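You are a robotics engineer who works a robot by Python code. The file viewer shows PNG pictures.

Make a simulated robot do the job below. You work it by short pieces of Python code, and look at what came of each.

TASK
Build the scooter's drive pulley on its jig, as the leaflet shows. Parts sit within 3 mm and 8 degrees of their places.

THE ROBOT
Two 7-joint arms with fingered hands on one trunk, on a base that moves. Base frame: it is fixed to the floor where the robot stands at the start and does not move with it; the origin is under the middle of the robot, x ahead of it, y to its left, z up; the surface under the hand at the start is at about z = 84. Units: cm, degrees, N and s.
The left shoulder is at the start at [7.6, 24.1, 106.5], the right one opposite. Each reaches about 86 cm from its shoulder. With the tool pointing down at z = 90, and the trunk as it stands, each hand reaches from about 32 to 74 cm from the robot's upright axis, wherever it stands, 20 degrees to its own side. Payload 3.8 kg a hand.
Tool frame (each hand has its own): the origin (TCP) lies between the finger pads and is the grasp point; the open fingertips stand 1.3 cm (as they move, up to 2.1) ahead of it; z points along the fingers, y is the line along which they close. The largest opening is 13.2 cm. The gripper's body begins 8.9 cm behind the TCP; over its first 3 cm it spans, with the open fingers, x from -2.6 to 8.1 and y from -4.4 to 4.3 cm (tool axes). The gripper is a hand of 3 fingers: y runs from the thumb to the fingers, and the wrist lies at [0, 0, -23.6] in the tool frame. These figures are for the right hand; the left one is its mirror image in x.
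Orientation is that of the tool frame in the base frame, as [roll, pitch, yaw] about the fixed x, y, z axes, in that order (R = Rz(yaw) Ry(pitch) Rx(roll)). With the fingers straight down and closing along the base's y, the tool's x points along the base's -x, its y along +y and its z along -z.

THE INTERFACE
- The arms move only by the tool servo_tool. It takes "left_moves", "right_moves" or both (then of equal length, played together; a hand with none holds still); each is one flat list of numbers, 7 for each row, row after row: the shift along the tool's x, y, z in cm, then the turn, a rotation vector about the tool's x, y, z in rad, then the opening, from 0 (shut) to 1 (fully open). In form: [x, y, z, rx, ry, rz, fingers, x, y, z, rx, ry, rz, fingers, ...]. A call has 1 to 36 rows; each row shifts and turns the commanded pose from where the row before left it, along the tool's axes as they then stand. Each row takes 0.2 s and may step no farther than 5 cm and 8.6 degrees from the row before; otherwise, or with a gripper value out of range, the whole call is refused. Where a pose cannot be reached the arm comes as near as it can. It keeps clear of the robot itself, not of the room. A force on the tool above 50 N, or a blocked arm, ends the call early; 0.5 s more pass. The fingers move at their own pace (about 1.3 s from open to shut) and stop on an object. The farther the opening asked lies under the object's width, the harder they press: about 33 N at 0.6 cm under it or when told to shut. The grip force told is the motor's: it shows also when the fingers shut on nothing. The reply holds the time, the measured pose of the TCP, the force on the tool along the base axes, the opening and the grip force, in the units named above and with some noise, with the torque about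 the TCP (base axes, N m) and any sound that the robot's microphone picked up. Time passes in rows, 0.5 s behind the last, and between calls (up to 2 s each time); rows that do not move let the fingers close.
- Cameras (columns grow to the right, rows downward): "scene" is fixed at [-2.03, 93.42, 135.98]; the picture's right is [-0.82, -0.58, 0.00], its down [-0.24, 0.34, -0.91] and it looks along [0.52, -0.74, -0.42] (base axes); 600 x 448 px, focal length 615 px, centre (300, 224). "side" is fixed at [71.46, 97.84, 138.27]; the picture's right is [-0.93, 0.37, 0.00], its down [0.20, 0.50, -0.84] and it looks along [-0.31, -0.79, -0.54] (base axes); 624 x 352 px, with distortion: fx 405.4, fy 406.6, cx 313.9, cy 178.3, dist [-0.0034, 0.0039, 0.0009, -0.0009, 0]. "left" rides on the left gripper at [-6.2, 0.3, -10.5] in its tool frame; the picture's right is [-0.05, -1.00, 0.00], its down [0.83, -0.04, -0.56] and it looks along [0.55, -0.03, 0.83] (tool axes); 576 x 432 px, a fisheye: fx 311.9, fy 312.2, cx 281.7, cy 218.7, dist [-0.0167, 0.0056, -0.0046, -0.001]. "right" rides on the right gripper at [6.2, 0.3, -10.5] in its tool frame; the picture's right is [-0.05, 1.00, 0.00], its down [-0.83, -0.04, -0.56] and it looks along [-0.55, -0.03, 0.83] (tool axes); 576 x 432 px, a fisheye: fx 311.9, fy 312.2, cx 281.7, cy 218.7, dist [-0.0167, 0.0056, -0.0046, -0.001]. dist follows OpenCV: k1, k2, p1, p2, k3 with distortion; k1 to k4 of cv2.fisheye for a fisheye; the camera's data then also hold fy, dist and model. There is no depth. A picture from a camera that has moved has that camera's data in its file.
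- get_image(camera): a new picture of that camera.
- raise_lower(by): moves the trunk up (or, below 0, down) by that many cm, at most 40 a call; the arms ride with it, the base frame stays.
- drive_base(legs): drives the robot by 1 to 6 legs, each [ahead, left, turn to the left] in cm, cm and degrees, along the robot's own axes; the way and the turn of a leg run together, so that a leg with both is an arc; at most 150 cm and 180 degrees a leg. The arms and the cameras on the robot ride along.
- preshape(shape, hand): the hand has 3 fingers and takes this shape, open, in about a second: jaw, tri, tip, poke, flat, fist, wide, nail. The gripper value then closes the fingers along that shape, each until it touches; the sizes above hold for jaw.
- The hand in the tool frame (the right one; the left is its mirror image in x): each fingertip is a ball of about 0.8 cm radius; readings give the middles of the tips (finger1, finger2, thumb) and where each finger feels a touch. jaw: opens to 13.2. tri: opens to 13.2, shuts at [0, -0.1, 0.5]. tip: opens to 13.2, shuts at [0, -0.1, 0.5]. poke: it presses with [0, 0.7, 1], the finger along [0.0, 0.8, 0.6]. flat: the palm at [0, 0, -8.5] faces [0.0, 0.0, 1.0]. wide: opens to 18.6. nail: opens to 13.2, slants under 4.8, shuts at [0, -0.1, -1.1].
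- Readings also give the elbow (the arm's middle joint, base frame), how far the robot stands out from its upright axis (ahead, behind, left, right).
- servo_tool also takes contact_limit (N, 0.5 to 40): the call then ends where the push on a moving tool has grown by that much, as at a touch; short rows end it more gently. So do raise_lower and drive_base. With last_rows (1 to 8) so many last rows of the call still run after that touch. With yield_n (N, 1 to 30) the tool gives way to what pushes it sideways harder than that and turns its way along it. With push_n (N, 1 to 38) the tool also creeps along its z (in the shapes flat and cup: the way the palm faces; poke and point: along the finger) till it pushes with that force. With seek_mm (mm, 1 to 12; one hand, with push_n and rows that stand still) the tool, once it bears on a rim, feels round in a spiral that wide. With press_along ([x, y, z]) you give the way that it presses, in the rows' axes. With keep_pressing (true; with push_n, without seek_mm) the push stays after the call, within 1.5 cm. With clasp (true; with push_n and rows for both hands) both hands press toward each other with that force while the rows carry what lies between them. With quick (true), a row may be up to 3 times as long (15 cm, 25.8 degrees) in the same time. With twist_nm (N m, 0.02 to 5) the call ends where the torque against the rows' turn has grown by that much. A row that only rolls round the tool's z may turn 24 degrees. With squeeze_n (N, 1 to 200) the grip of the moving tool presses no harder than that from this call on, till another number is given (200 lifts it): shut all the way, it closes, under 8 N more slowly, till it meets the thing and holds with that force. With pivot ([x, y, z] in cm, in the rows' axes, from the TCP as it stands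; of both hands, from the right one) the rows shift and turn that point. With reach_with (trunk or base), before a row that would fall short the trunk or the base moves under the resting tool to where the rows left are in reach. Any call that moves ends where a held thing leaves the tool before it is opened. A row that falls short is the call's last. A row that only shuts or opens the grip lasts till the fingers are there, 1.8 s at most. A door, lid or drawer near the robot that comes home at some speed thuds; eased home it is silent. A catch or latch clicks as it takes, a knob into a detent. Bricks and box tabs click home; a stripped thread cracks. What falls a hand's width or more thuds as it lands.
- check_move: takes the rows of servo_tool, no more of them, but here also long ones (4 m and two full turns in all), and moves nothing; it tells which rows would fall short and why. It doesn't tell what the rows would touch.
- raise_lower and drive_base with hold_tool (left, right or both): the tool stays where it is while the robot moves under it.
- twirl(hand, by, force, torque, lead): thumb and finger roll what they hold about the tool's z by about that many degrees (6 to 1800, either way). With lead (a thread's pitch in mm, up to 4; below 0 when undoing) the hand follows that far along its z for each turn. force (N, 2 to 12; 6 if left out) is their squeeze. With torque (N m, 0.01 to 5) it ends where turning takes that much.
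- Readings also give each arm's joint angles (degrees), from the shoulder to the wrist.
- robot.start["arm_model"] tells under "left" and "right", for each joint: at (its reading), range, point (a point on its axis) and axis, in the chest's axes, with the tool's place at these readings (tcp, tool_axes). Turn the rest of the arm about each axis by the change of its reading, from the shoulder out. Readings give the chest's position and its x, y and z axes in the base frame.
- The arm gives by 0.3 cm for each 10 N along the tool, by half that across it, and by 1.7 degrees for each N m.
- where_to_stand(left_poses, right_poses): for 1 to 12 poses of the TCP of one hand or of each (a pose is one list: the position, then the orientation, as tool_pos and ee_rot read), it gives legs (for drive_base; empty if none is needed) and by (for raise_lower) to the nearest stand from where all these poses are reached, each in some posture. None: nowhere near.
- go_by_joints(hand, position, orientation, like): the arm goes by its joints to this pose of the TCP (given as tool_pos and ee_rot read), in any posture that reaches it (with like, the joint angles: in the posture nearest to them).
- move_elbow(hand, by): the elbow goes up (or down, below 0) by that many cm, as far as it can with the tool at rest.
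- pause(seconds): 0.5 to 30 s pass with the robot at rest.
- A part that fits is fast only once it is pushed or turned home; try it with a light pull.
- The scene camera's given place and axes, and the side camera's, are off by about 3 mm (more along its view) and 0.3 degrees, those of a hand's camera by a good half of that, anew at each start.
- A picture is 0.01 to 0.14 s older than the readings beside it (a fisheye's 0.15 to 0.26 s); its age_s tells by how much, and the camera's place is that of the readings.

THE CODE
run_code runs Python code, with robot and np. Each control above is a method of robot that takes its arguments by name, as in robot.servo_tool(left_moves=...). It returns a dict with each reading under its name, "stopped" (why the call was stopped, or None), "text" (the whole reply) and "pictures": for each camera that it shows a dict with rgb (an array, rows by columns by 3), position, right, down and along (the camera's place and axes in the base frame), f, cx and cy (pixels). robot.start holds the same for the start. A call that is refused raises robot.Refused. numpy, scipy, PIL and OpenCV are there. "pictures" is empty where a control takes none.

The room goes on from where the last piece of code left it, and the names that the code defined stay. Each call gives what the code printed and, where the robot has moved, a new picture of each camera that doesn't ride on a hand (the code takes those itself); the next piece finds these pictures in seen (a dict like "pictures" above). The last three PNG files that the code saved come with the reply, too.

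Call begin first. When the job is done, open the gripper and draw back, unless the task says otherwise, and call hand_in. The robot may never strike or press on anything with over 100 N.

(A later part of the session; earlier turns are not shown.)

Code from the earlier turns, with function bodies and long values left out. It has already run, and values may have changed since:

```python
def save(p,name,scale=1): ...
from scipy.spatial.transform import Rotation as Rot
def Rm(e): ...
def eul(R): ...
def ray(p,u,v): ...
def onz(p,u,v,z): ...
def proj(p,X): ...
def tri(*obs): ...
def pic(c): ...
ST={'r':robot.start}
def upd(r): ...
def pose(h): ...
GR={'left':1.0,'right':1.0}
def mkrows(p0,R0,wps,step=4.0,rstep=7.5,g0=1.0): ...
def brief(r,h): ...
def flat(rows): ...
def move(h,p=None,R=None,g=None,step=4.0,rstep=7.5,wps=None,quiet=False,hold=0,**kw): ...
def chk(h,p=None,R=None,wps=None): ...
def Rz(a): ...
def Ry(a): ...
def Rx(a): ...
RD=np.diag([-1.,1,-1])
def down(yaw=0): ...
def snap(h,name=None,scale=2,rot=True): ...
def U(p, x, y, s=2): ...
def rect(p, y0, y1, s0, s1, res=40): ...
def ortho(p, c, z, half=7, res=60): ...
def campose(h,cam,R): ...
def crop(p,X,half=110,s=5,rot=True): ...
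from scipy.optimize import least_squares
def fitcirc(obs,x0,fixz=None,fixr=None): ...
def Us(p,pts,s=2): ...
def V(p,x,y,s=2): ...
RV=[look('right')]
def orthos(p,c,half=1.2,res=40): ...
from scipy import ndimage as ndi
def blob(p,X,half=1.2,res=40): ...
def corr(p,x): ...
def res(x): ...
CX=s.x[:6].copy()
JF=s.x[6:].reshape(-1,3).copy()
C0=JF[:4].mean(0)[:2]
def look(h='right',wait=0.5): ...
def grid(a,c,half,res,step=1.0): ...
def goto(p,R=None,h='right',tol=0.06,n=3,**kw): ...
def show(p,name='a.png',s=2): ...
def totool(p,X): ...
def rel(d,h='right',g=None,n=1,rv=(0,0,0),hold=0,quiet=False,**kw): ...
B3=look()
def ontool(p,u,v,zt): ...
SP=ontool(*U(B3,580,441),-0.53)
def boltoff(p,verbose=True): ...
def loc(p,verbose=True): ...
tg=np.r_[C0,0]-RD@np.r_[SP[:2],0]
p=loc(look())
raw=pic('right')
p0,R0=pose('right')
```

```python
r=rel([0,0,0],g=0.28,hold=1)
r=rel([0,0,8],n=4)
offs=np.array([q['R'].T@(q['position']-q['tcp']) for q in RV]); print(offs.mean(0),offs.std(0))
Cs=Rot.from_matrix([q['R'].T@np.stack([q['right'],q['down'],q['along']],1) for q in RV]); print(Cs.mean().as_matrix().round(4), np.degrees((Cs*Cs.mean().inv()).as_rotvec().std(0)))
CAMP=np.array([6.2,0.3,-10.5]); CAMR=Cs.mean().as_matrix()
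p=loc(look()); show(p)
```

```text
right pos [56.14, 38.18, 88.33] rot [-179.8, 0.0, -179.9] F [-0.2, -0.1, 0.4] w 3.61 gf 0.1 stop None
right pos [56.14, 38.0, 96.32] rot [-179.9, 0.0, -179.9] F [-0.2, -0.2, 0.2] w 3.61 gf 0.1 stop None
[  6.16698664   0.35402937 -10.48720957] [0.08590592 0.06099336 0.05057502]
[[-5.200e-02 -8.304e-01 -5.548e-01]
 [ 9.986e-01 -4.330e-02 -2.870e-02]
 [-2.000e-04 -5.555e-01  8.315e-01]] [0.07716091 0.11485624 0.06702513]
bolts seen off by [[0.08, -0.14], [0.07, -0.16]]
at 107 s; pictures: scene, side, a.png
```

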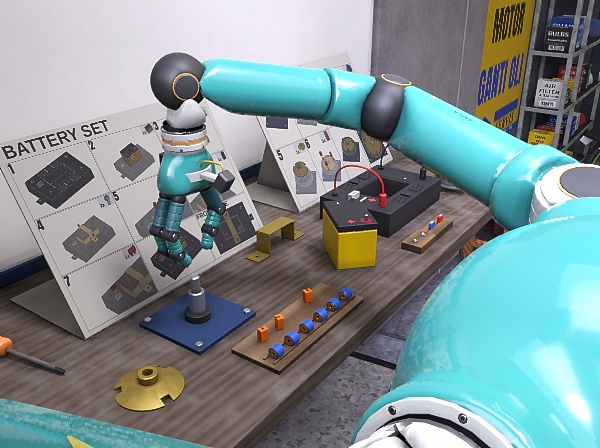

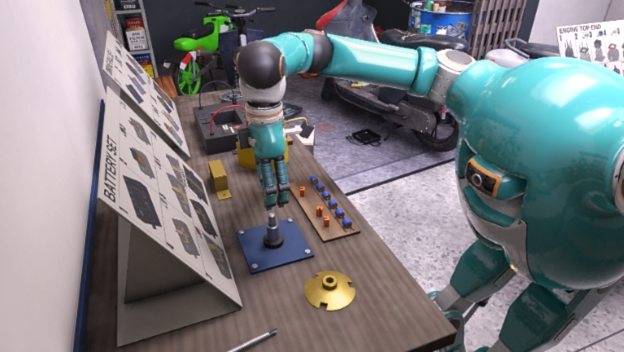

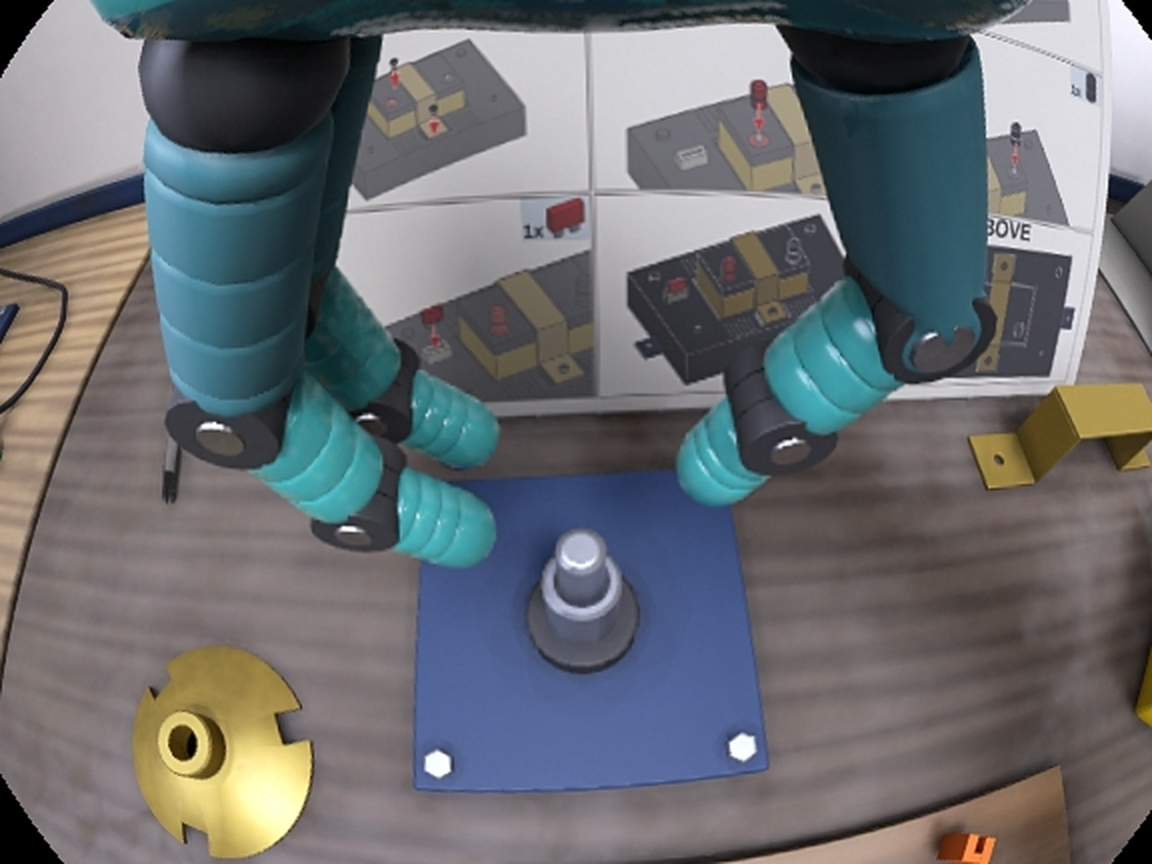

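```python
E={}
def reset(h='right'):
    p0,R0=pose(h); E[h]=dict(p=p0,R=R0,vp=0.09**2,vr=0.2**2)
def fuse(h,pm,Rm_,vpm=0.09**2,vrm=0.2**2):
    e=E[h]
    if pm is not None:
        if np.linalg.norm(pm-e['p'])>0.55: e['vp']=1.0
        k=e['vp']/(e['vp']+vpm); e['p']=e['p']+k*(pm-e['p']); e['vp']*=1-k
    if Rm_ is not None:
        rv=Rot.from_matrix(e['R'].T@Rm_).as_rotvec()
        if np.degrees(np.linalg.norm(rv))>1.2: e['vr']=10
        k=e['vr']/(e['vr']+vrm); e['R']=e['R']@Rot.from_rotvec(k*rv).as_matrix(); e['vr']*=1-k
LOG=[]
def mv(p=None,R=None,g=None,h='right',step=4.0,rstep=7.5,wps=None,quiet=False,hold=0,nofuse=False,**kw):
    e=E[h]
    if wps is None: wps=[(p,R,g)]
    rows=mkrows(e['p'],e['R'],wps,step,rstep,GR[h])
    rows+= [[0,0,0,0,0,0,rows[-1][6]]]*hold
    p1=e['p'].copy();R1=e['R'].copy();dist=0;ang=0
    for i in range(0,len(rows),36):
        r=upd(robot.servo_tool(**{h+'_moves':flat(rows[i:i+36])},**kw))
        GR[h]=rows[min(i+35,len(rows)-1)][6]
        for w in rows[i:i+36]:
            p1=p1+R1@np.array(w[:3]); R1=R1@Rot.from_rotvec(w[3:6]).as_matrix(); dist+=np.linalg.norm(w[:3]); ang+=np.linalg.norm(w[3:6])
        if r['stopped']: break
    pm,Rm_=pose(h)
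    if r['stopped'] or 'push_n' in kw:
        d=p1-e['p']; n=np.linalg.norm(d)
        if n>1e-6 and 'seek_mm' not in kw: d/=n; p1=e['p']+d*((pm-e['p'])@d); e['vp']+=0.05**2
        else: p1=pm; e['vp']=0.09**2
    e['p']=p1;e['R']=R1
    LOG.append((p1.copy(),pm,np.degrees(Rot.from_matrix(Rm_@R1.T).as_rotvec())))
    if (dist>0.01 or ang>0.001) and not nofuse:
        e['vp']+=0.015**2+(0.002*dist)**2+(0.02*ang)**2; e['vr']+=0.02**2+(0.002*dist)**2+(0.05*ang)**2
        fuse(h,pm,Rm_ if ang>0.02 or dist>8 else None)
    if not quiet: print('est',e['p'].round(2),'read',r[h+'_tool_pos'],r[h+'_ee_rot'],'F',r.get(h+'_mean force',r[h+'_contact_force']),'w',r[h+'_width'],'gf',r[h+'_finger_force'],'stop',r['stopped'] and r['stopped'][:90])
    return r
def rl(d,g=None,h='right',**kw): return mv(E[h]['p']+np.array(d,float),None,g,h=h,**kw)
def view(wait=0.5,cx=None):
    upd(robot.pause(seconds=wait)); q=pic('right'); e=E['right']
    q['rawpos']=q['position']
    q['position']=e['p']+e['R']@CAMP; q['right'],q['down'],q['along']=(e['R']@CAMR).T
    q=corr(q,CX if cx is None else cx); q['tcp']=e['p'].copy(); q['R']=e['R'].copy(); return q
reset()
r=mv([56.1,38.25,96],RD,g=1,hold=2)
for i in range(3):
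    r=mv([56.1,38.25,96],down(10),quiet=True); r=mv([56.1,38.25,96],RD,quiet=True)
LOG.clear()
RW=[]
for yaw,z in [(0,96),(60,96),(120,96),(30,93.5),(-60,96),(-120,96),(-179,96),(-90,93.5),(0,93.5),(0,100)]:
    r=mv([56.1,38.25,z],down(yaw),nofuse=True,quiet=True); q=view(); RW.append(q)
    print(yaw,z,'read-cmd',(LOG[-1][1]-LOG[-1][0]).round(2),LOG[-1][2].round(2),'cam',(q['rawpos']-q['tcp']-q['R']@CAMP).round(2),'bolts',boltoff(q,False).round(2))
```

```text
est [56.12 38.23 96.03] read [56.13, 38.22, 96.06] [-179.9, 0.0, -179.9] F [0.07, -0.05, -0.09] w 12.61 gf 0.0 stop None
0 96 read-cmd [0.07 0.02 0.04] [ 0. -0.  0.] cam [0.12 0.08 0.  ] bolts [-0.02  0.    0.  ]
60 96 read-cmd [ 0.06  0.05 -0.02] [ 0.22 -0.01  0.1 ] cam [ 0.05  0.08 -0.08] bolts [ 0.11 -0.06  0.  ]
120 96 read-cmd [-0.05 -0.11 -0.1 ] [0.04 0.14 0.1 ] cam [-0.18 -0.08 -0.02] bolts [0.16 0.04 0.  ]
30 93.5 read-cmd [-0.01  0.03  0.02] [ 0.27 -0.07 -0.1 ] cam [ 0.03  0.07 -0.02] bolts [ 0.08 -0.09  0.  ]
-60 96 read-cmd [0.08 0.   0.  ] [ 0.1  -0.17  0.  ] cam [ 0.05 -0.05  0.04] bolts [-0.06  0.04  0.  ]
-120 96 read-cmd [-0.08 -0.06  0.  ] [-0.06 -0.31 -0.  ] cam [-0.06 -0.05  0.06] bolts [0.01 0.09 0.  ]
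-179 96 read-cmd [-0.04 -0.09  0.02] [ 0.1  0.  -0.2] cam [-0.05 -0.05 -0.07] bolts [0.07 0.06 0.  ]
-90 93.5 read-cmd [-0.04 -0.02  0.08] [ 0.3 -0.1  0.1] cam [-0.08 -0.03 -0.1 ] bolts [-0.02  0.02  0.  ]
0 93.5 read-cmd [-0.15 -0.02 -0.09] [ 0.1 -0.2  0. ] cam [-0.05  0.05  0.07] bolts [ 0.01 -0.09  0.  ]
0 100 read-cmd [-0.05 -0.08 -0.09] [ 0.2 -0.1 -0.1] cam [-0.01  0.07 -0.02] bolts [-0.04 -0.03  0.  ]
at 139 s; pictures: scene, side
```

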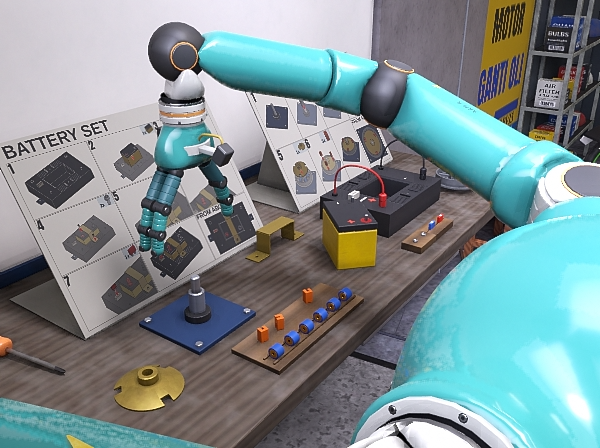

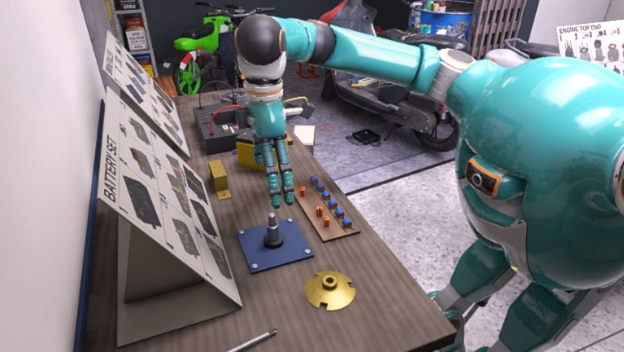

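```python
def boltobs(p):
    out=[]
    for j in range(4):
        X=JF[j]; a=ortho(p,X,X[2],0.9,40).astype(float); ch=a[...,0]
        yy,xx=np.mgrid[:72,:72]; rr=np.hypot(yy-36,xx-36)
        hi=np.median(ch[rr<9]); bg=np.percentile(ch[(rr>24)&(rr<30)],40)
        m=ndi.binary_opening(ch>hi*0.6+bg*0.4,iterations=4); lab,n=ndi.label(m); k=lab[36,36]
        if k==0 or hi<bg+40: continue
        m=lab==k; ar=m.sum()/1600
        if not 0.55<ar<0.8: continue
        out.append((j,*proj(p,X+[0.9-yy[m].mean()/40,0.9-xx[m].mean()/40,0])[0]))
    return out
OB2=[(i,*o) for i,q in enumerate(RW) for o in boltobs(q)]
def camat(q,p,R,x):
    q=dict(q); q['position']=p+R@CAMP; q['right'],q['down'],q['along']=(R@CAMR).T; return corr(q,x)
def res(x):
    F=x[8:].reshape(-1,3); out=[]; T=Rot.from_rotvec([x[6],x[7],0]).as_matrix()
    Q=[camat(q,q['tcp'],T@q['R'],x[:6]) for q in RW]
    for i,j,u,v in OB2: out+=list(proj(Q[i],F[j])[0]-[u,v])
    return np.r_[out,0.4*x[:3]/0.2,0.4*x[3:6]/0.0035,0.4*(x[6:8]-np.radians([0.13,-0.08]))/0.001]
s=least_squares(res,np.r_[CX,0,0,JF[:4].ravel()])
print(s.x[:3].round(3),np.degrees(s.x[3:8]).round(2));print(s.x[8:].reshape(-1,3).round(2)); print('rms',np.sqrt(np.mean(s.fun[:-8]**2)))
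rr=s.fun[:-8].reshape(-1,2)
for i in range(len(RW)): print(i,[tuple(rr[k].round(1).tolist()) for k,o in enumerate(OB2) if o[0]==i])
print('cam in tool',CAMP+CAMR@s.x[:3], 'before',CAMP+CAMR@CX[:3])
```

```text
[0.061 0.04  0.027] [-0.02 -0.01 -0.01  0.08 -0.08]
[[61.26 43.44 85.37]
 [61.34 33.17 85.35]
 [51.   43.39 85.32]
 [51.06 33.11 85.33]]
rms 0.341768069370495
0 [(-0.6, 0.4), (-0.5, 0.4), (-0.8, 0.1), (-1.0, 0.3)]
1 [(-0.0, -0.2), (0.5, -0.1), (0.0, 0.1), (0.4, -0.0)]
2 [(0.4, -0.4), (0.6, -0.4), (0.4, -0.1), (0.6, 0.1)]
3 [(0.6, 0.3), (0.4, 0.2), (0.3, -0.0), (-0.1, 0.0)]
4 [(0.2, 0.1), (0.3, 0.6), (-0.3, 0.0), (0.2, 0.4)]
5 [(-0.3, -0.0), (0.2, 0.1), (0.0, -0.3), (0.1, -0.1)]
6 [(-0.3, -0.3), (-0.3, -0.1), (-0.5, -0.4), (-0.6, -0.1)]
7 [(-0.5, -0.3), (-0.0, -0.3), (-0.4, -0.1), (0.2, -0.3)]
8 [(0.4, -0.0), (0.2, 0.4), (0.4, 0.0)]
9 [(-0.4, 0.2), (-0.2, -0.3), (-0.2, 0.1), (0.2, -0.2)]
cam in tool [  6.14879668   0.35872466 -10.49999861] before [  6.31494214   0.19227203 -10.5069681 ]
at 139 s; pictures: none, as the robot has not moved
```

```python
for t,yaw in [([50,33,96],0),([50,44,96],0),([59,43,98],0),([56,38,108],0),([59,33,98],0),([56,31,97],-90),([56,46,97],-90),([52,38,97],-179),([52,38,97],-90),([52,38,97],0)]:
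    r=mv(t,down(yaw),nofuse=True,quiet=True); q=view(); RW.append(q)
    print(t,yaw,'read-cmd',(LOG[-1][1]-LOG[-1][0]).round(2),LOG[-1][2].round(2),'bolts',boltoff(q,False).round(2))
OB2=[(i,*o) for i,q in enumerate(RW) for o in boltobs(q)]
s=least_squares(res,np.r_[CX,0,0,JF[:4].ravel()])
print(s.x[:3].round(3),np.degrees(s.x[3:8]).round(2));print(s.x[8:].reshape(-1,3).round(2)); print('rms',np.sqrt(np.mean(s.fun[:-8]**2)))
rr=s.fun[:-8].reshape(-1,2)
for i in range(len(RW)): print(i,[tuple(rr[k].round(1).tolist()) for k,o in enumerate(OB2) if o[0]==i])
print('cam in tool',CAMP+CAMR@s.x[:3], 'before',CAMP+CAMR@CX[:3])
print(np.mean([l[1]-l[0] for l in LOG],0),np.mean([l[2] for l in LOG],0))
```

```text
[50, 33, 96] 0 read-cmd [-0.04 -0.2  -0.21] [ 0.2 -0.3 -0.1] bolts [0.05 0.09 0.  ]
[50, 44, 96] 0 read-cmd [-0.03 -0.05  0.08] [ 0.1 -0.2 -0.1] bolts [ 0.07 -0.02  0.  ]
[59, 43, 98] 0 read-cmd [-0.06 -0.06 -0.14] [ 0.   0.1 -0.1] bolts [ 0.   -0.11  0.  ]
[56, 38, 108] 0 read-cmd [-0.05 -0.09 -0.04] [ 0.2 -0.1 -0.1] bolts [-0.04 -0.02  0.  ]
[59, 33, 98] 0 read-cmd [-0.07 -0.03  0.04] [ 0.1 -0.1 -0.1] bolts [-0.07  0.03  0.  ]
[56, 31, 97] -90 read-cmd [-0.1  -0.01  0.04] [-0.2  0.  -0.1] bolts [-0.01  0.23  0.  ]
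[56, 46, 97] -90 read-cmd [-0.12 -0.04 -0.02] [-0.1 -0.  -0. ] bolts [ 0.06 -0.04  0.  ]
[52, 38, 97] -179 read-cmd [-0.04 -0.06 -0.03] [ 0.2 -0.1 -0.2] bolts [0.09 0.04 0.  ]
[52, 38, 97] -90 read-cmd [-0.06 -0.08 -0.07] [ 0.1 -0.1 -0. ] bolts [0.08 0.03 0.  ]
[52, 38, 97] 0 read-cmd [-0.02 -0.11 -0.04] [ 0.3 -0.  -0.1] bolts [ 0.03 -0.09  0.  ]
[ 0.09  -0.034 -0.023] [-0.03 -0.14  0.08  0.11 -0.05]
[[61.34 43.5  85.06]
 [61.39 33.1  85.08]
 [50.93 43.47 85.04]
 [50.98 33.05 85.06]]
rms 0.41974599455363604
0 [(-0.5, 0.4), (-0.3, 0.6), (-0.7, 0.0), (-1.0, 0.4)]
1 [(0.1, -0.3), (0.7, 0.0), (0.2, 0.0), (0.4, -0.1)]
2 [(0.5, -0.5), (0.6, -0.3), (0.6, -0.1), (0.9, 0.1)]
3 [(0.6, -0.0), (0.7, 0.2), (0.3, -0.2), (-0.0, 0.1)]
4 [(0.4, 0.1), (0.5, 0.7), (-0.3, 0.1), (0.4, 0.6)]
5 [(-0.1, -0.1), (0.4, 0.2), (0.2, -0.1), (0.3, 0.0)]
6 [(-0.1, -0.4), (-0.1, -0.1), (-0.2, -0.4), (-0.3, -0.0)]
7 [(-0.5, -0.3), (0.1, -0.4), (-0.3, -0.0), (0.5, -0.4)]
8 [(0.7, -0.1), (0.1, 0.3), (0.6, 0.1)]
9 [(-0.1, 0.5), (-0.1, 0.1), (-0.0, 0.2), (0.1, -0.0)]
10 [(-0.3, -0.2), (-0.9, 0.5), (-0.2, 0.2)]
11 [(-0.9, 0.5), (-0.7, 0.2), (-0.5, 0.3), (-0.6, -0.0)]
12 [(-0.2, -0.1), (-0.0, -0.3), (-0.2, -0.3), (0.1, -0.4)]
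13 [(0.0, 0.1), (0.2, -0.0), (0.3, -0.4), (0.1, -0.5)]
14 [(-0.2, 0.5), (-0.2, 0.2), (-0.1, -0.1), (-0.3, -0.4)]
15 [(-0.3, 1.0), (-0.1, 1.0)]
16 [(-0.5, -0.1), (-0.3, 0.2), (-0.3, -0.3), (0.0, 0.1)]
17 [(-0.3, -0.8), (-0.8, -0.5)]
18 [(-0.6, -0.8), (0.1, -0.7), (-0.7, -0.6), (-0.1, -0.4)]
19 [(0.6, 0.4), (0.6, -0.1), (0.9, 0.4), (1.0, 0.0)]
cam in tool [  6.23643316   0.39168276 -10.49999497] before [  6.31494214   0.19227203 -10.5069681 ]
[-0.04   -0.0505 -0.0265] [ 0.10852261 -0.08144111 -0.04992576]
at 163 s; pictures: scene, side
```

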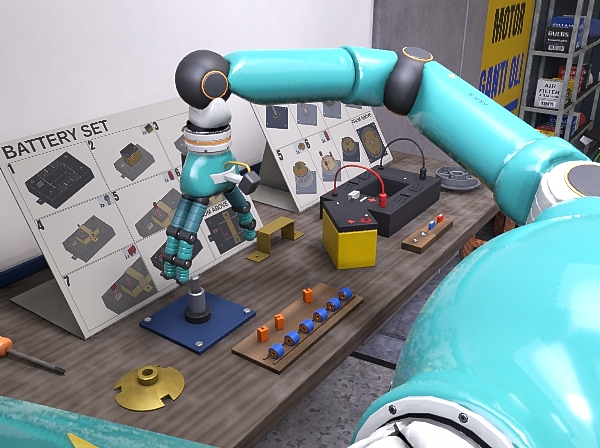

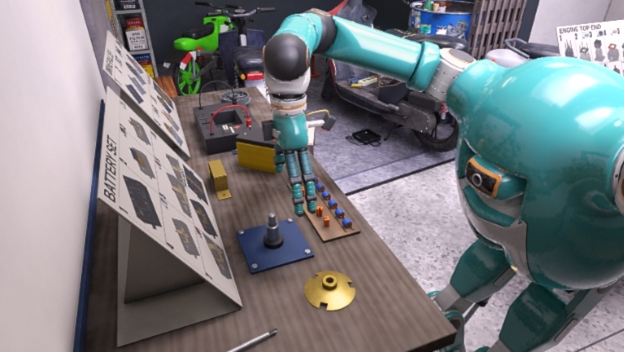

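```python
CX=s.x[:6].copy(); bias=np.array([-0.04,-0.05,-0.03])
JF=s.x[8:].reshape(-1,3)+bias; C0=JF.mean(0)[:2]; print(C0)
T=Rot.from_rotvec([s.x[6],s.x[7],-0.001]).as_matrix()
E['right']['p']=E['right']['p']+bias; E['right']['R']=T@E['right']['R']; E['right']['vp']=0.03**2; E['right']['vr']=0.05**2
r=mv([42,24,110],RD)
r=upd(robot.preshape(shape='jaw',hand='right')); GR['right']=1
r=upd(robot.drive_base(legs=[[0,-55,0]])); print(r['stopped'],r['robot x, y, heading'],r['right_tool_pos'])
reset()
r=mv([42,-38.5,100],down(0))
r=mv([45,-39.5,94],down(36.6))
K1=view(); show(K1)
c=[46.9,-38.45,87]; save(grid(ortho(K1,c,87,6,70),c,6,70),'b.png')
```

```text
[56.12158603 38.23094131]
est [ 41.97  24.   110.  ] read [41.87, 24.0, 110.0] [179.7, 0.0, 180.0] F [0.8, 0.2, 0.3] w 13.05 gf 0.1 stop None
None [0.01, -6.38, 0.2] [41.97, -31.0, 110.02]
est [ 42.   -38.6   99.93] read [42.0, -38.7, 99.87] [179.8, 0.0, 179.9] F [-0.7, 0.1, 0.0] w 13.05 gf 0.0 stop None
est [ 44.96 -39.51  94.01] read [44.9, -39.52, 94.04] [-179.9, 0.2, -143.5] F [-0.5, 0.0, 0.0] w 13.05 gf 0.0 stop None
at 174 s; pictures: scene, side, a.png, b.png
```

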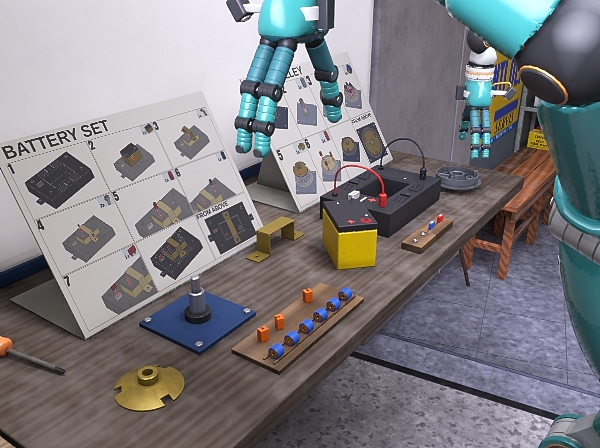

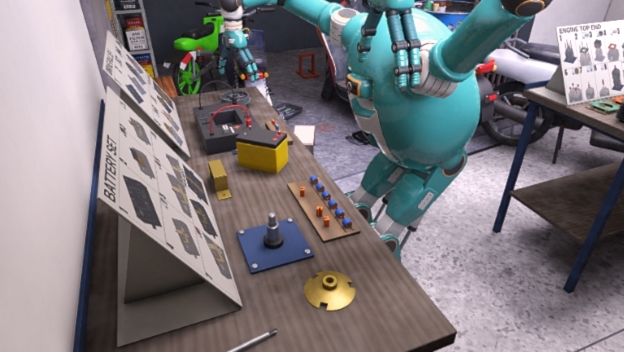

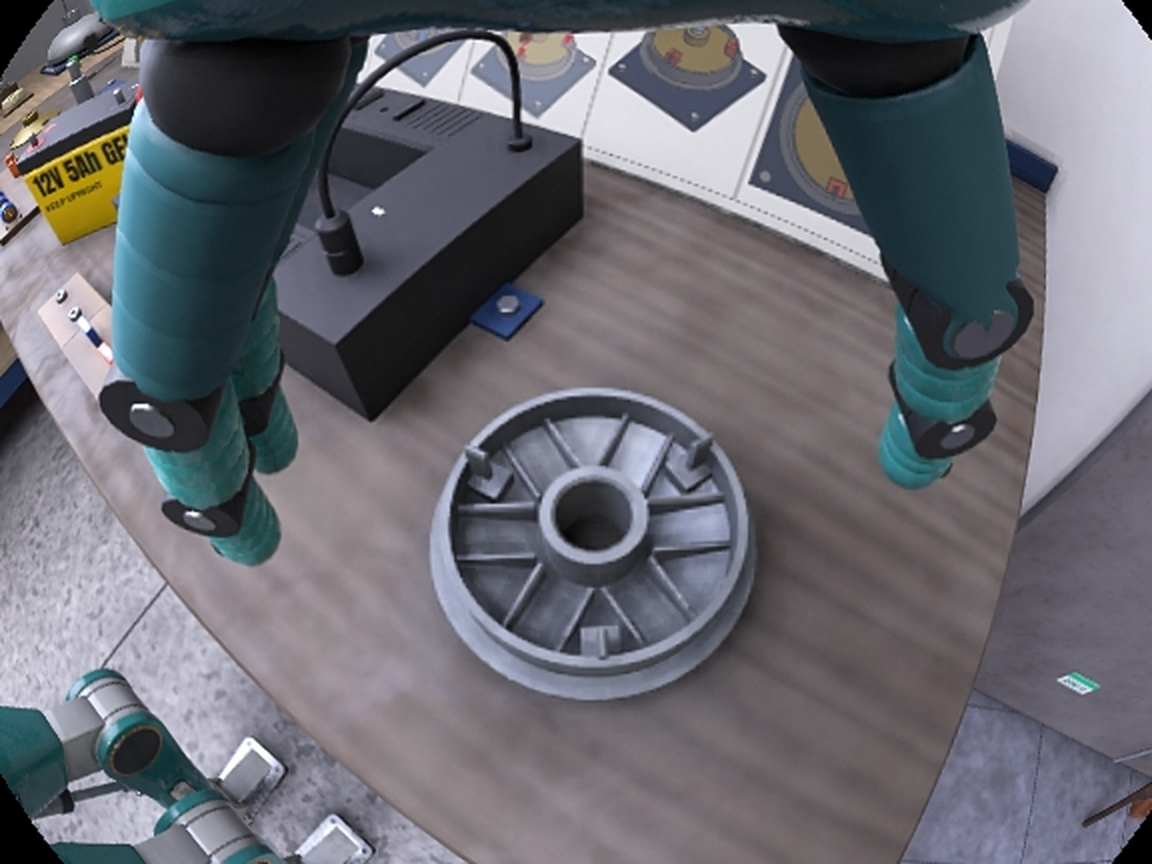

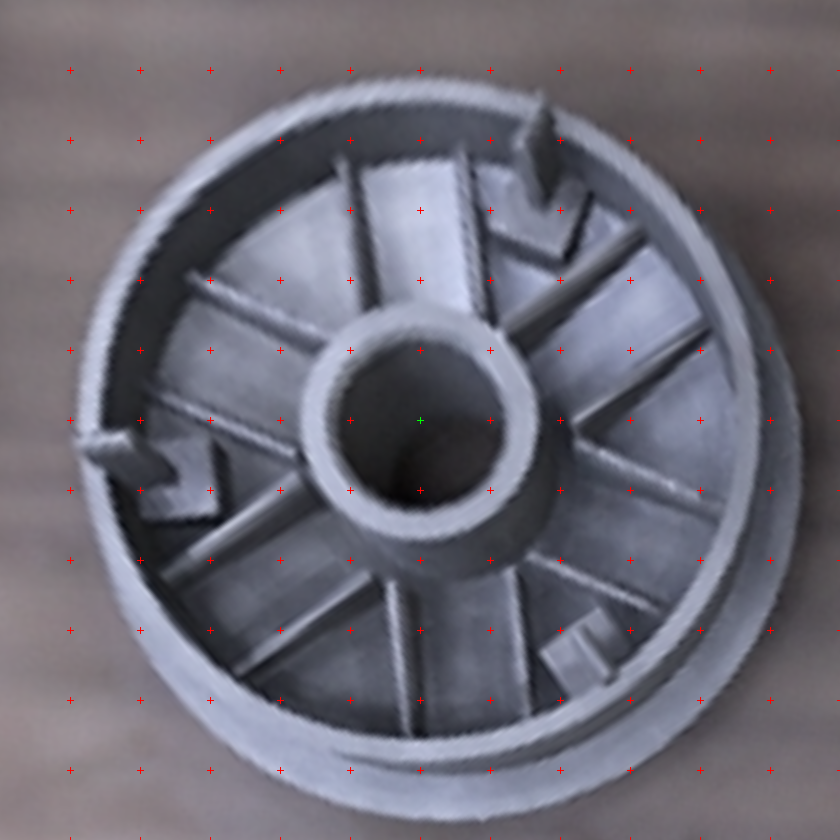

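```python
r=mv([46.88,-38.45,91],down(36.6),g=0.92)
r=mv([46.88,-38.45,86.85],step=0.7,contact_limit=5); print(r['right_fingertips'])
K2=view(); show(K2)
```

```text
est [ 46.88 -38.47  91.03] read [46.87, -38.52, 91.1] [179.9, -0.1, -143.8] F [0.3, -0.3, -0.5] w 12.54 gf 5.9 stop None
est [ 46.86 -38.46  86.84] read [46.8, -38.48, 86.79] [179.9, -0.1, -143.7] F [0.2, -0.1, 0.2] w 12.03 gf 0.0 stop None
[[1.19, 6.89, 0.54], [-1.24, 6.82, 0.53], [0.03, -6.86, 0.39]]
at 177 s; pictures: scene, side, a.png
```

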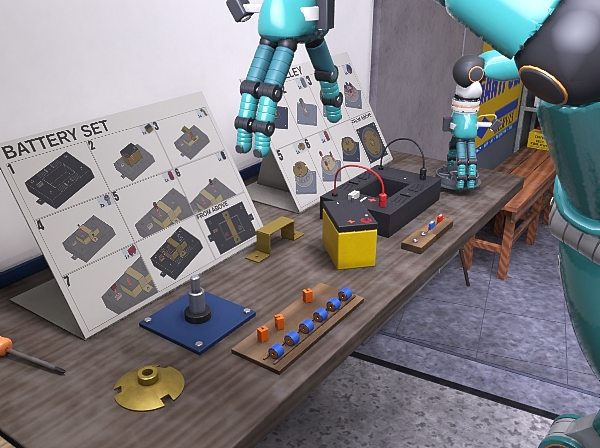

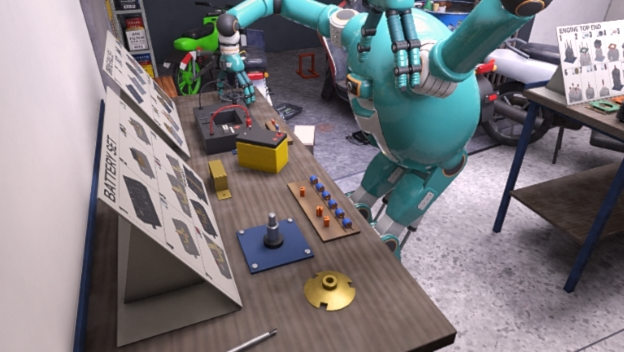

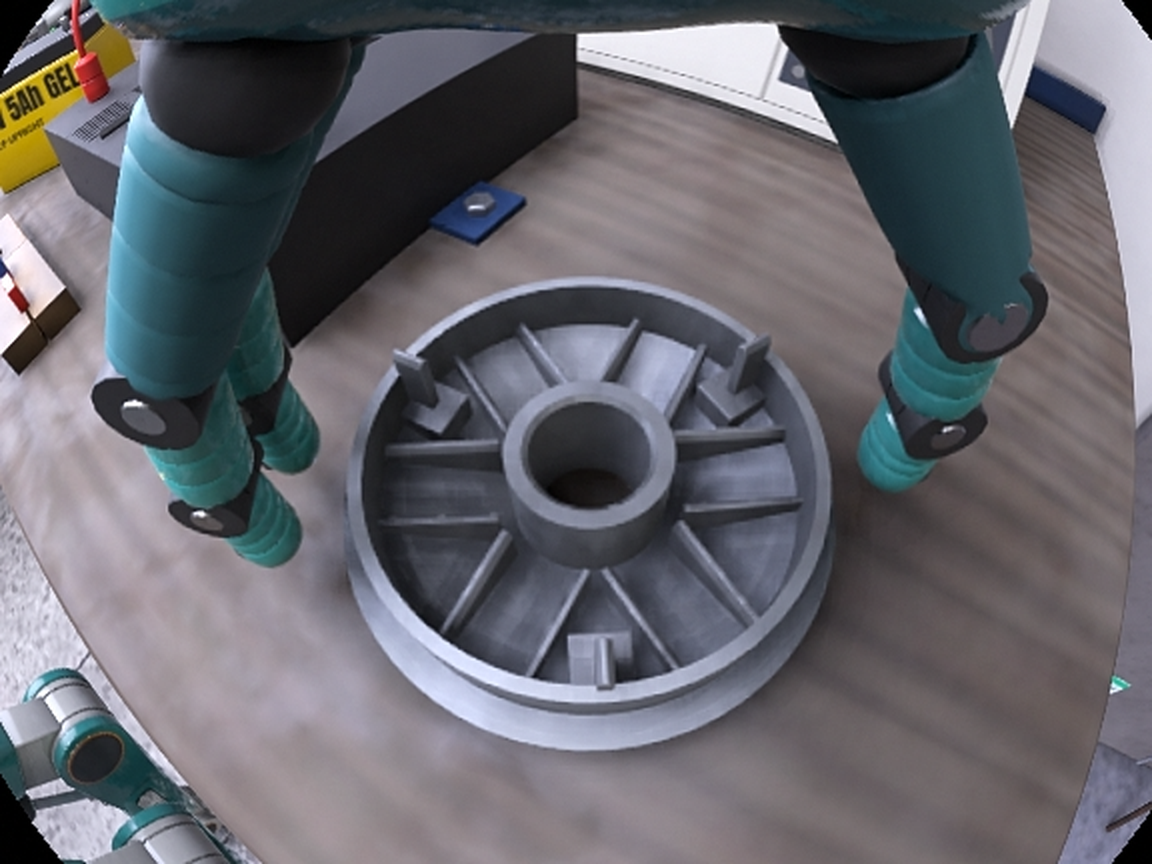

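```python
r=rl([0,0,0],g=0.6,hold=2,squeeze_n=18); print(r['right_fingertips'],r.get('right_touch'))
r=rl([0,0,3],step=0.8,hold=3); print(r['right_fingertips'],r.get('right_touch'))
K3=view(); show(K3)
c=K3['tcp']+[0,0,0.15]; save(grid(ortho(K3,c,c[2],6,70),c,6,70),'b.png')
```

```text
est [ 46.86 -38.46  86.84] read [46.78, -38.46, 86.79] [179.9, -0.1, -143.7] F [-0.22, 0.21, 0.17] w 8.83 gf 18.2 stop None
[[1.26, 5.03, 0.49], [-1.15, 5.07, 0.58], [0.02, -5.64, 0.48]] [[0.98, 4.49, 0.42], [-0.97, 4.59, 0.61], [-0.03, -5.05, 0.13]]
est [ 46.89 -38.48  89.84] read [47.01, -38.54, 89.88] [179.9, -0.1, -143.7] F [-0.26, 0.17, -2.61] w 8.77 gf 18.4 stop None
[[1.24, 4.95, 0.61], [-1.15, 5.07, 0.58], [0.02, -5.64, 0.48]] [[1.07, 4.48, 0.51], [-1.0, 4.62, 0.53], [-0.04, -5.07, 0.15]]
at 181 s; pictures: scene, side, a.png, b.png
```

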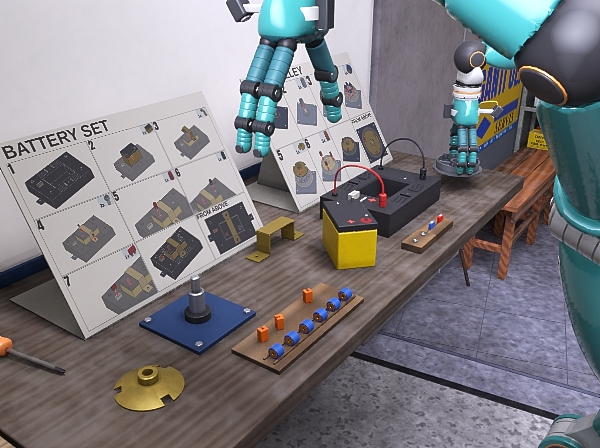

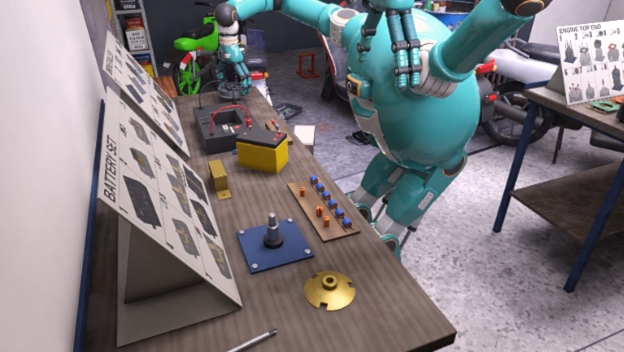

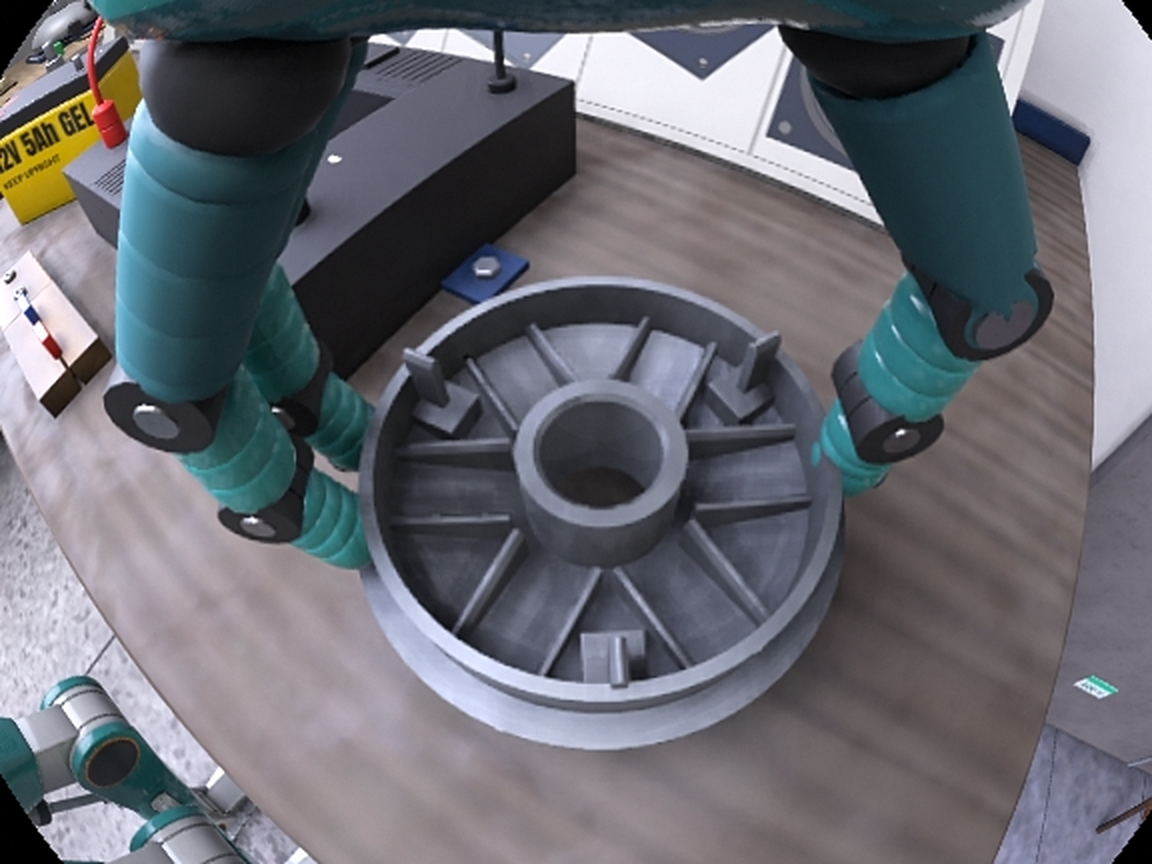

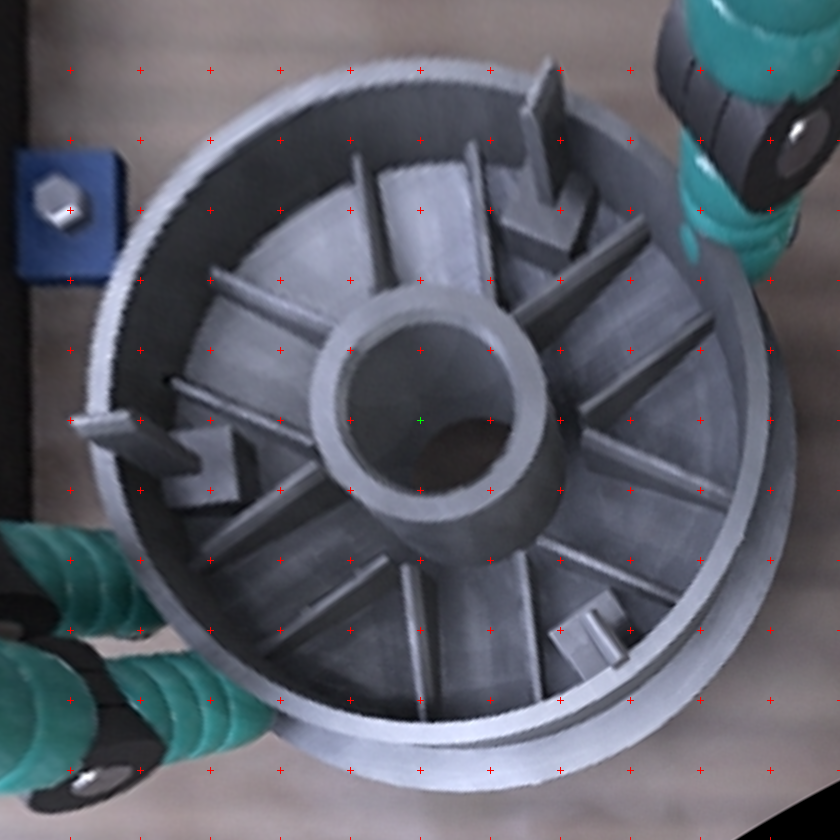

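```python
HP=K3['R'].T@np.array([0.24,-0.13,0.15]); print(HP)
r=mv(wps=[([45,-38.5,100],None,None),([42,-33,108],down(0),None)],step=2.5,rstep=5)
r=upd(robot.drive_base(legs=[[0,55,0]])); print(r['stopped'],r['robot x, y, heading'],r['right_tool_pos'],r['right_width'])
reset()
r=mv([50,34,102],down(0),step=2.5)
r=mv(np.r_[C0,97]-RD@np.r_[HP[:2],0],down(0),step=2)
K4=view(); show(K4); print(boltoff(K4))
c=K4['tcp']+[0,0,0.15]; save(grid(ortho(K4,c,c[2],6,70),c,6,70),'b.png')
```

```text
[-0.11516696 -0.24746024 -0.15      ]
est [ 42.03 -32.92 108.02] read [42.08, -32.75, 108.06] [-179.7, -0.1, -180.0] F [-0.4, -0.7, -2.5] w 8.75 gf 17.8 stop None
None [-0.03, 47.97, 0.4] [41.92, 21.78, 108.12] 8.72
est [ 50.06  33.97 101.94] read [50.11, 33.95, 101.89] [-179.9, -0.2, 179.9] F [0.5, -0.4, -2.2] w 8.71 gf 17.8 stop None
est [56.06 38.5  97.  ] read [56.16, 38.53, 96.99] [-179.9, -0.2, 179.9] F [0.3, 0.8, -1.7] w 8.71 gf 17.7 stop None
bolts seen off by [[-0.06, 0.09], [-0.06, 0.03]]
[-0.0600454   0.05954872  0.        ]
at 193 s; pictures: scene, side, a.png, b.png
```

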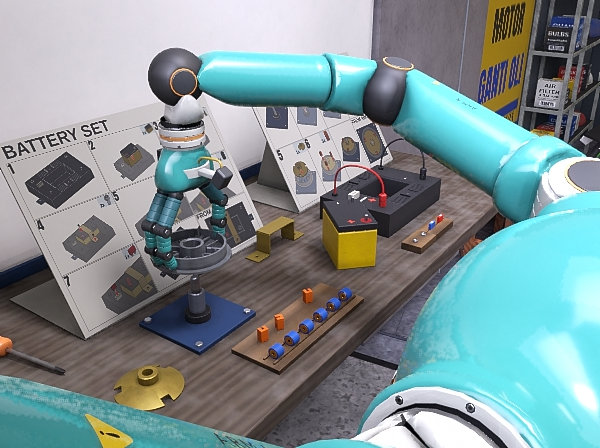

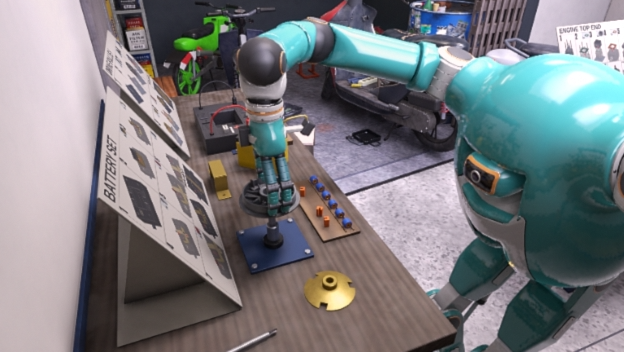

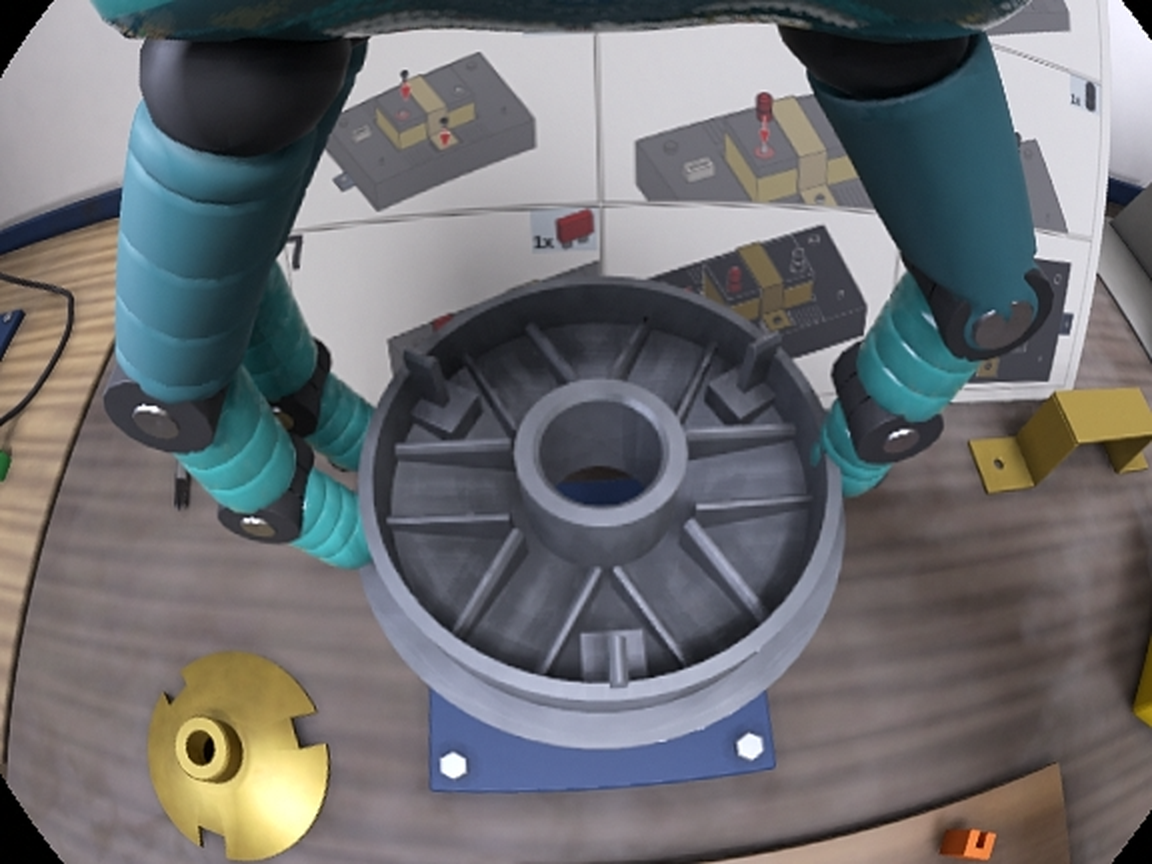

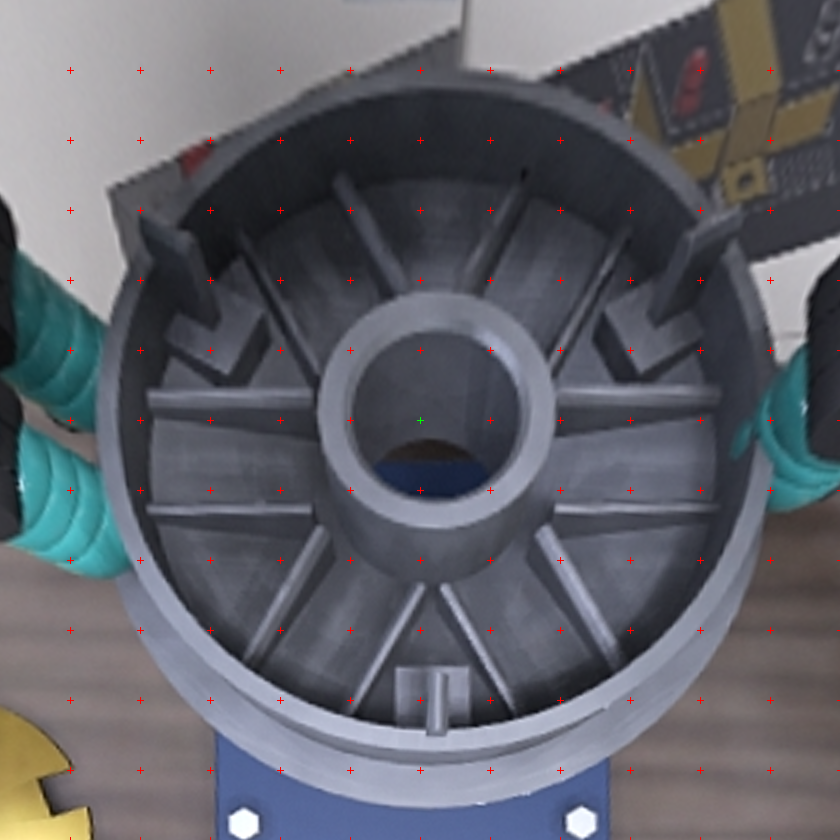

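```python
def fix(p,gain=1.0,verbose=True):
    d=boltoff(p,verbose)*gain; E['right']['p']=E['right']['p']-d; E['right']['vp']=0.03**2
    q=dict(p); q['position']=p['position']-d; q['tcp']=p['tcp']-d; return q
K4=fix(K4)
hx=np.r_[C0,0]-[0.11,-0.24,0]
r=mv(hx+[0,0,92.6],step=1.0,contact_limit=4)
K5=fix(view()); print(K5['tcp'])
r=mv(hx+[0,0,90.8],step=0.2,contact_limit=4,hold=3)
K6=view(); show(K6); print(boltoff(K6))
```

```text
bolts seen off by [[-0.06, 0.09], [-0.06, 0.03]]
est [56.02 38.47 92.59] read [56.04, 38.44, 92.56] [180.0, -0.1, 179.9] F [-0.2, -0.3, -3.3] w 8.71 gf 17.9 stop None
bolts seen off by [[-0.08, 0.04], [-0.02, 0.06], [-0.02, -0.02], [-0.02, -0.08]]
[56.04968677 38.46714253 92.59482986]
est [56.02 38.47 90.79] read [56.09, 38.46, 90.74] [180.0, -0.1, 179.9] F [-0.62, 0.09, -2.6] w 8.71 gf 18.9 stop None
bolts seen off by [[-0.0, 0.02], [0.0, -0.05]]
[ 0.00057063 -0.0148029   0.        ]
at 199 s; pictures: scene, side, a.png
```

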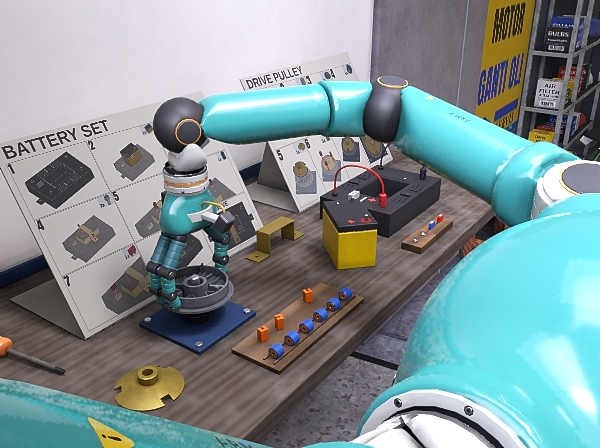

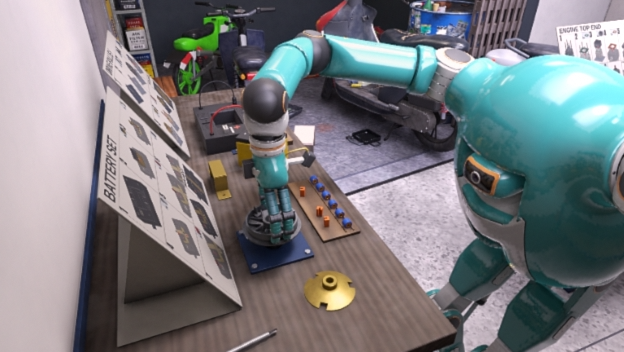

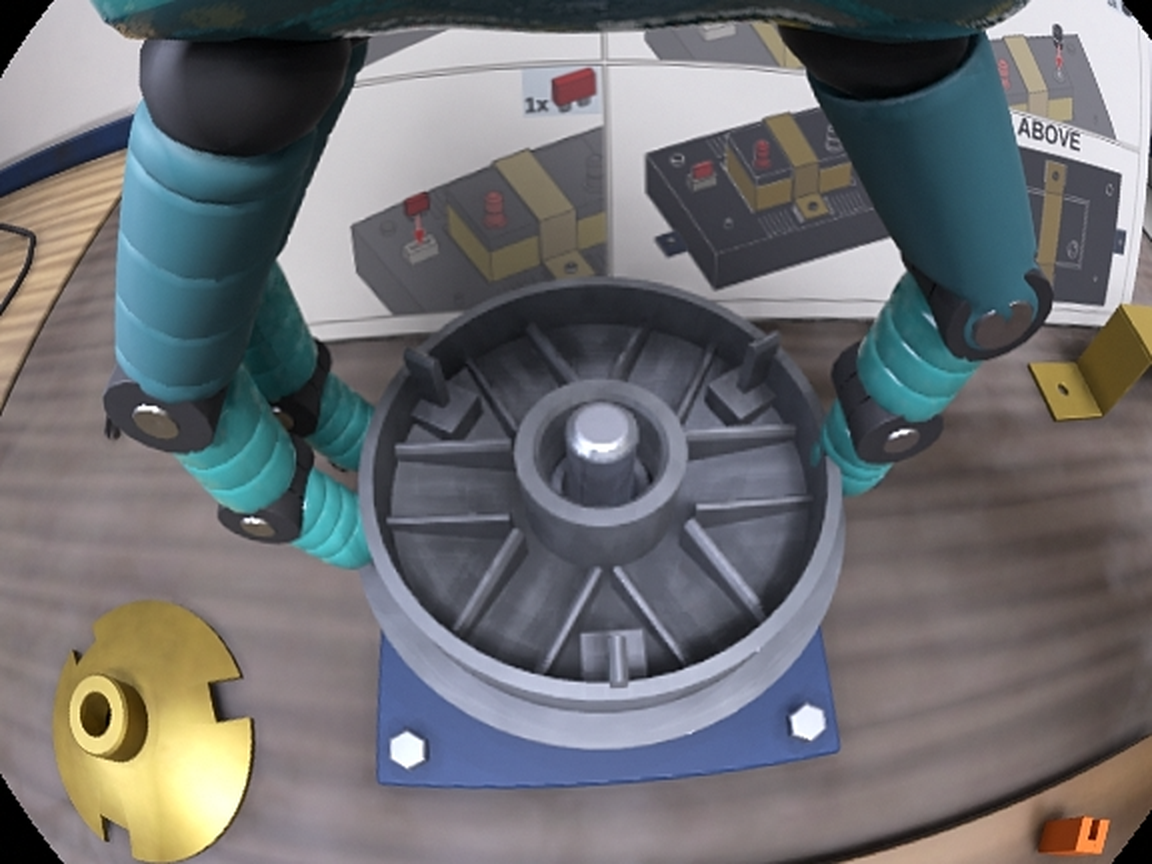

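```python
r=mv(hx+[0,0,88.3],step=0.2,contact_limit=5)
K7=view(1.0); show(K7); print(boltoff(K7),ST['r']['right_mean force'])
```

```text
est [56.03 38.47 88.76] read [56.07, 38.46, 88.76] [180.0, -0.1, 179.9] F [-0.1, 0.0, -1.6] w 8.64 gf 18.1 stop stopped in row 13 (right hand): the force on the tool changed by as much as was asked; the
bolts seen off by [[0.01, 0.01], [0.02, -0.0]]
[0.01456378 0.00402462 0.        ] [-0.19, -0.27, -1.92]
at 203 s; pictures: scene, side, a.png
```

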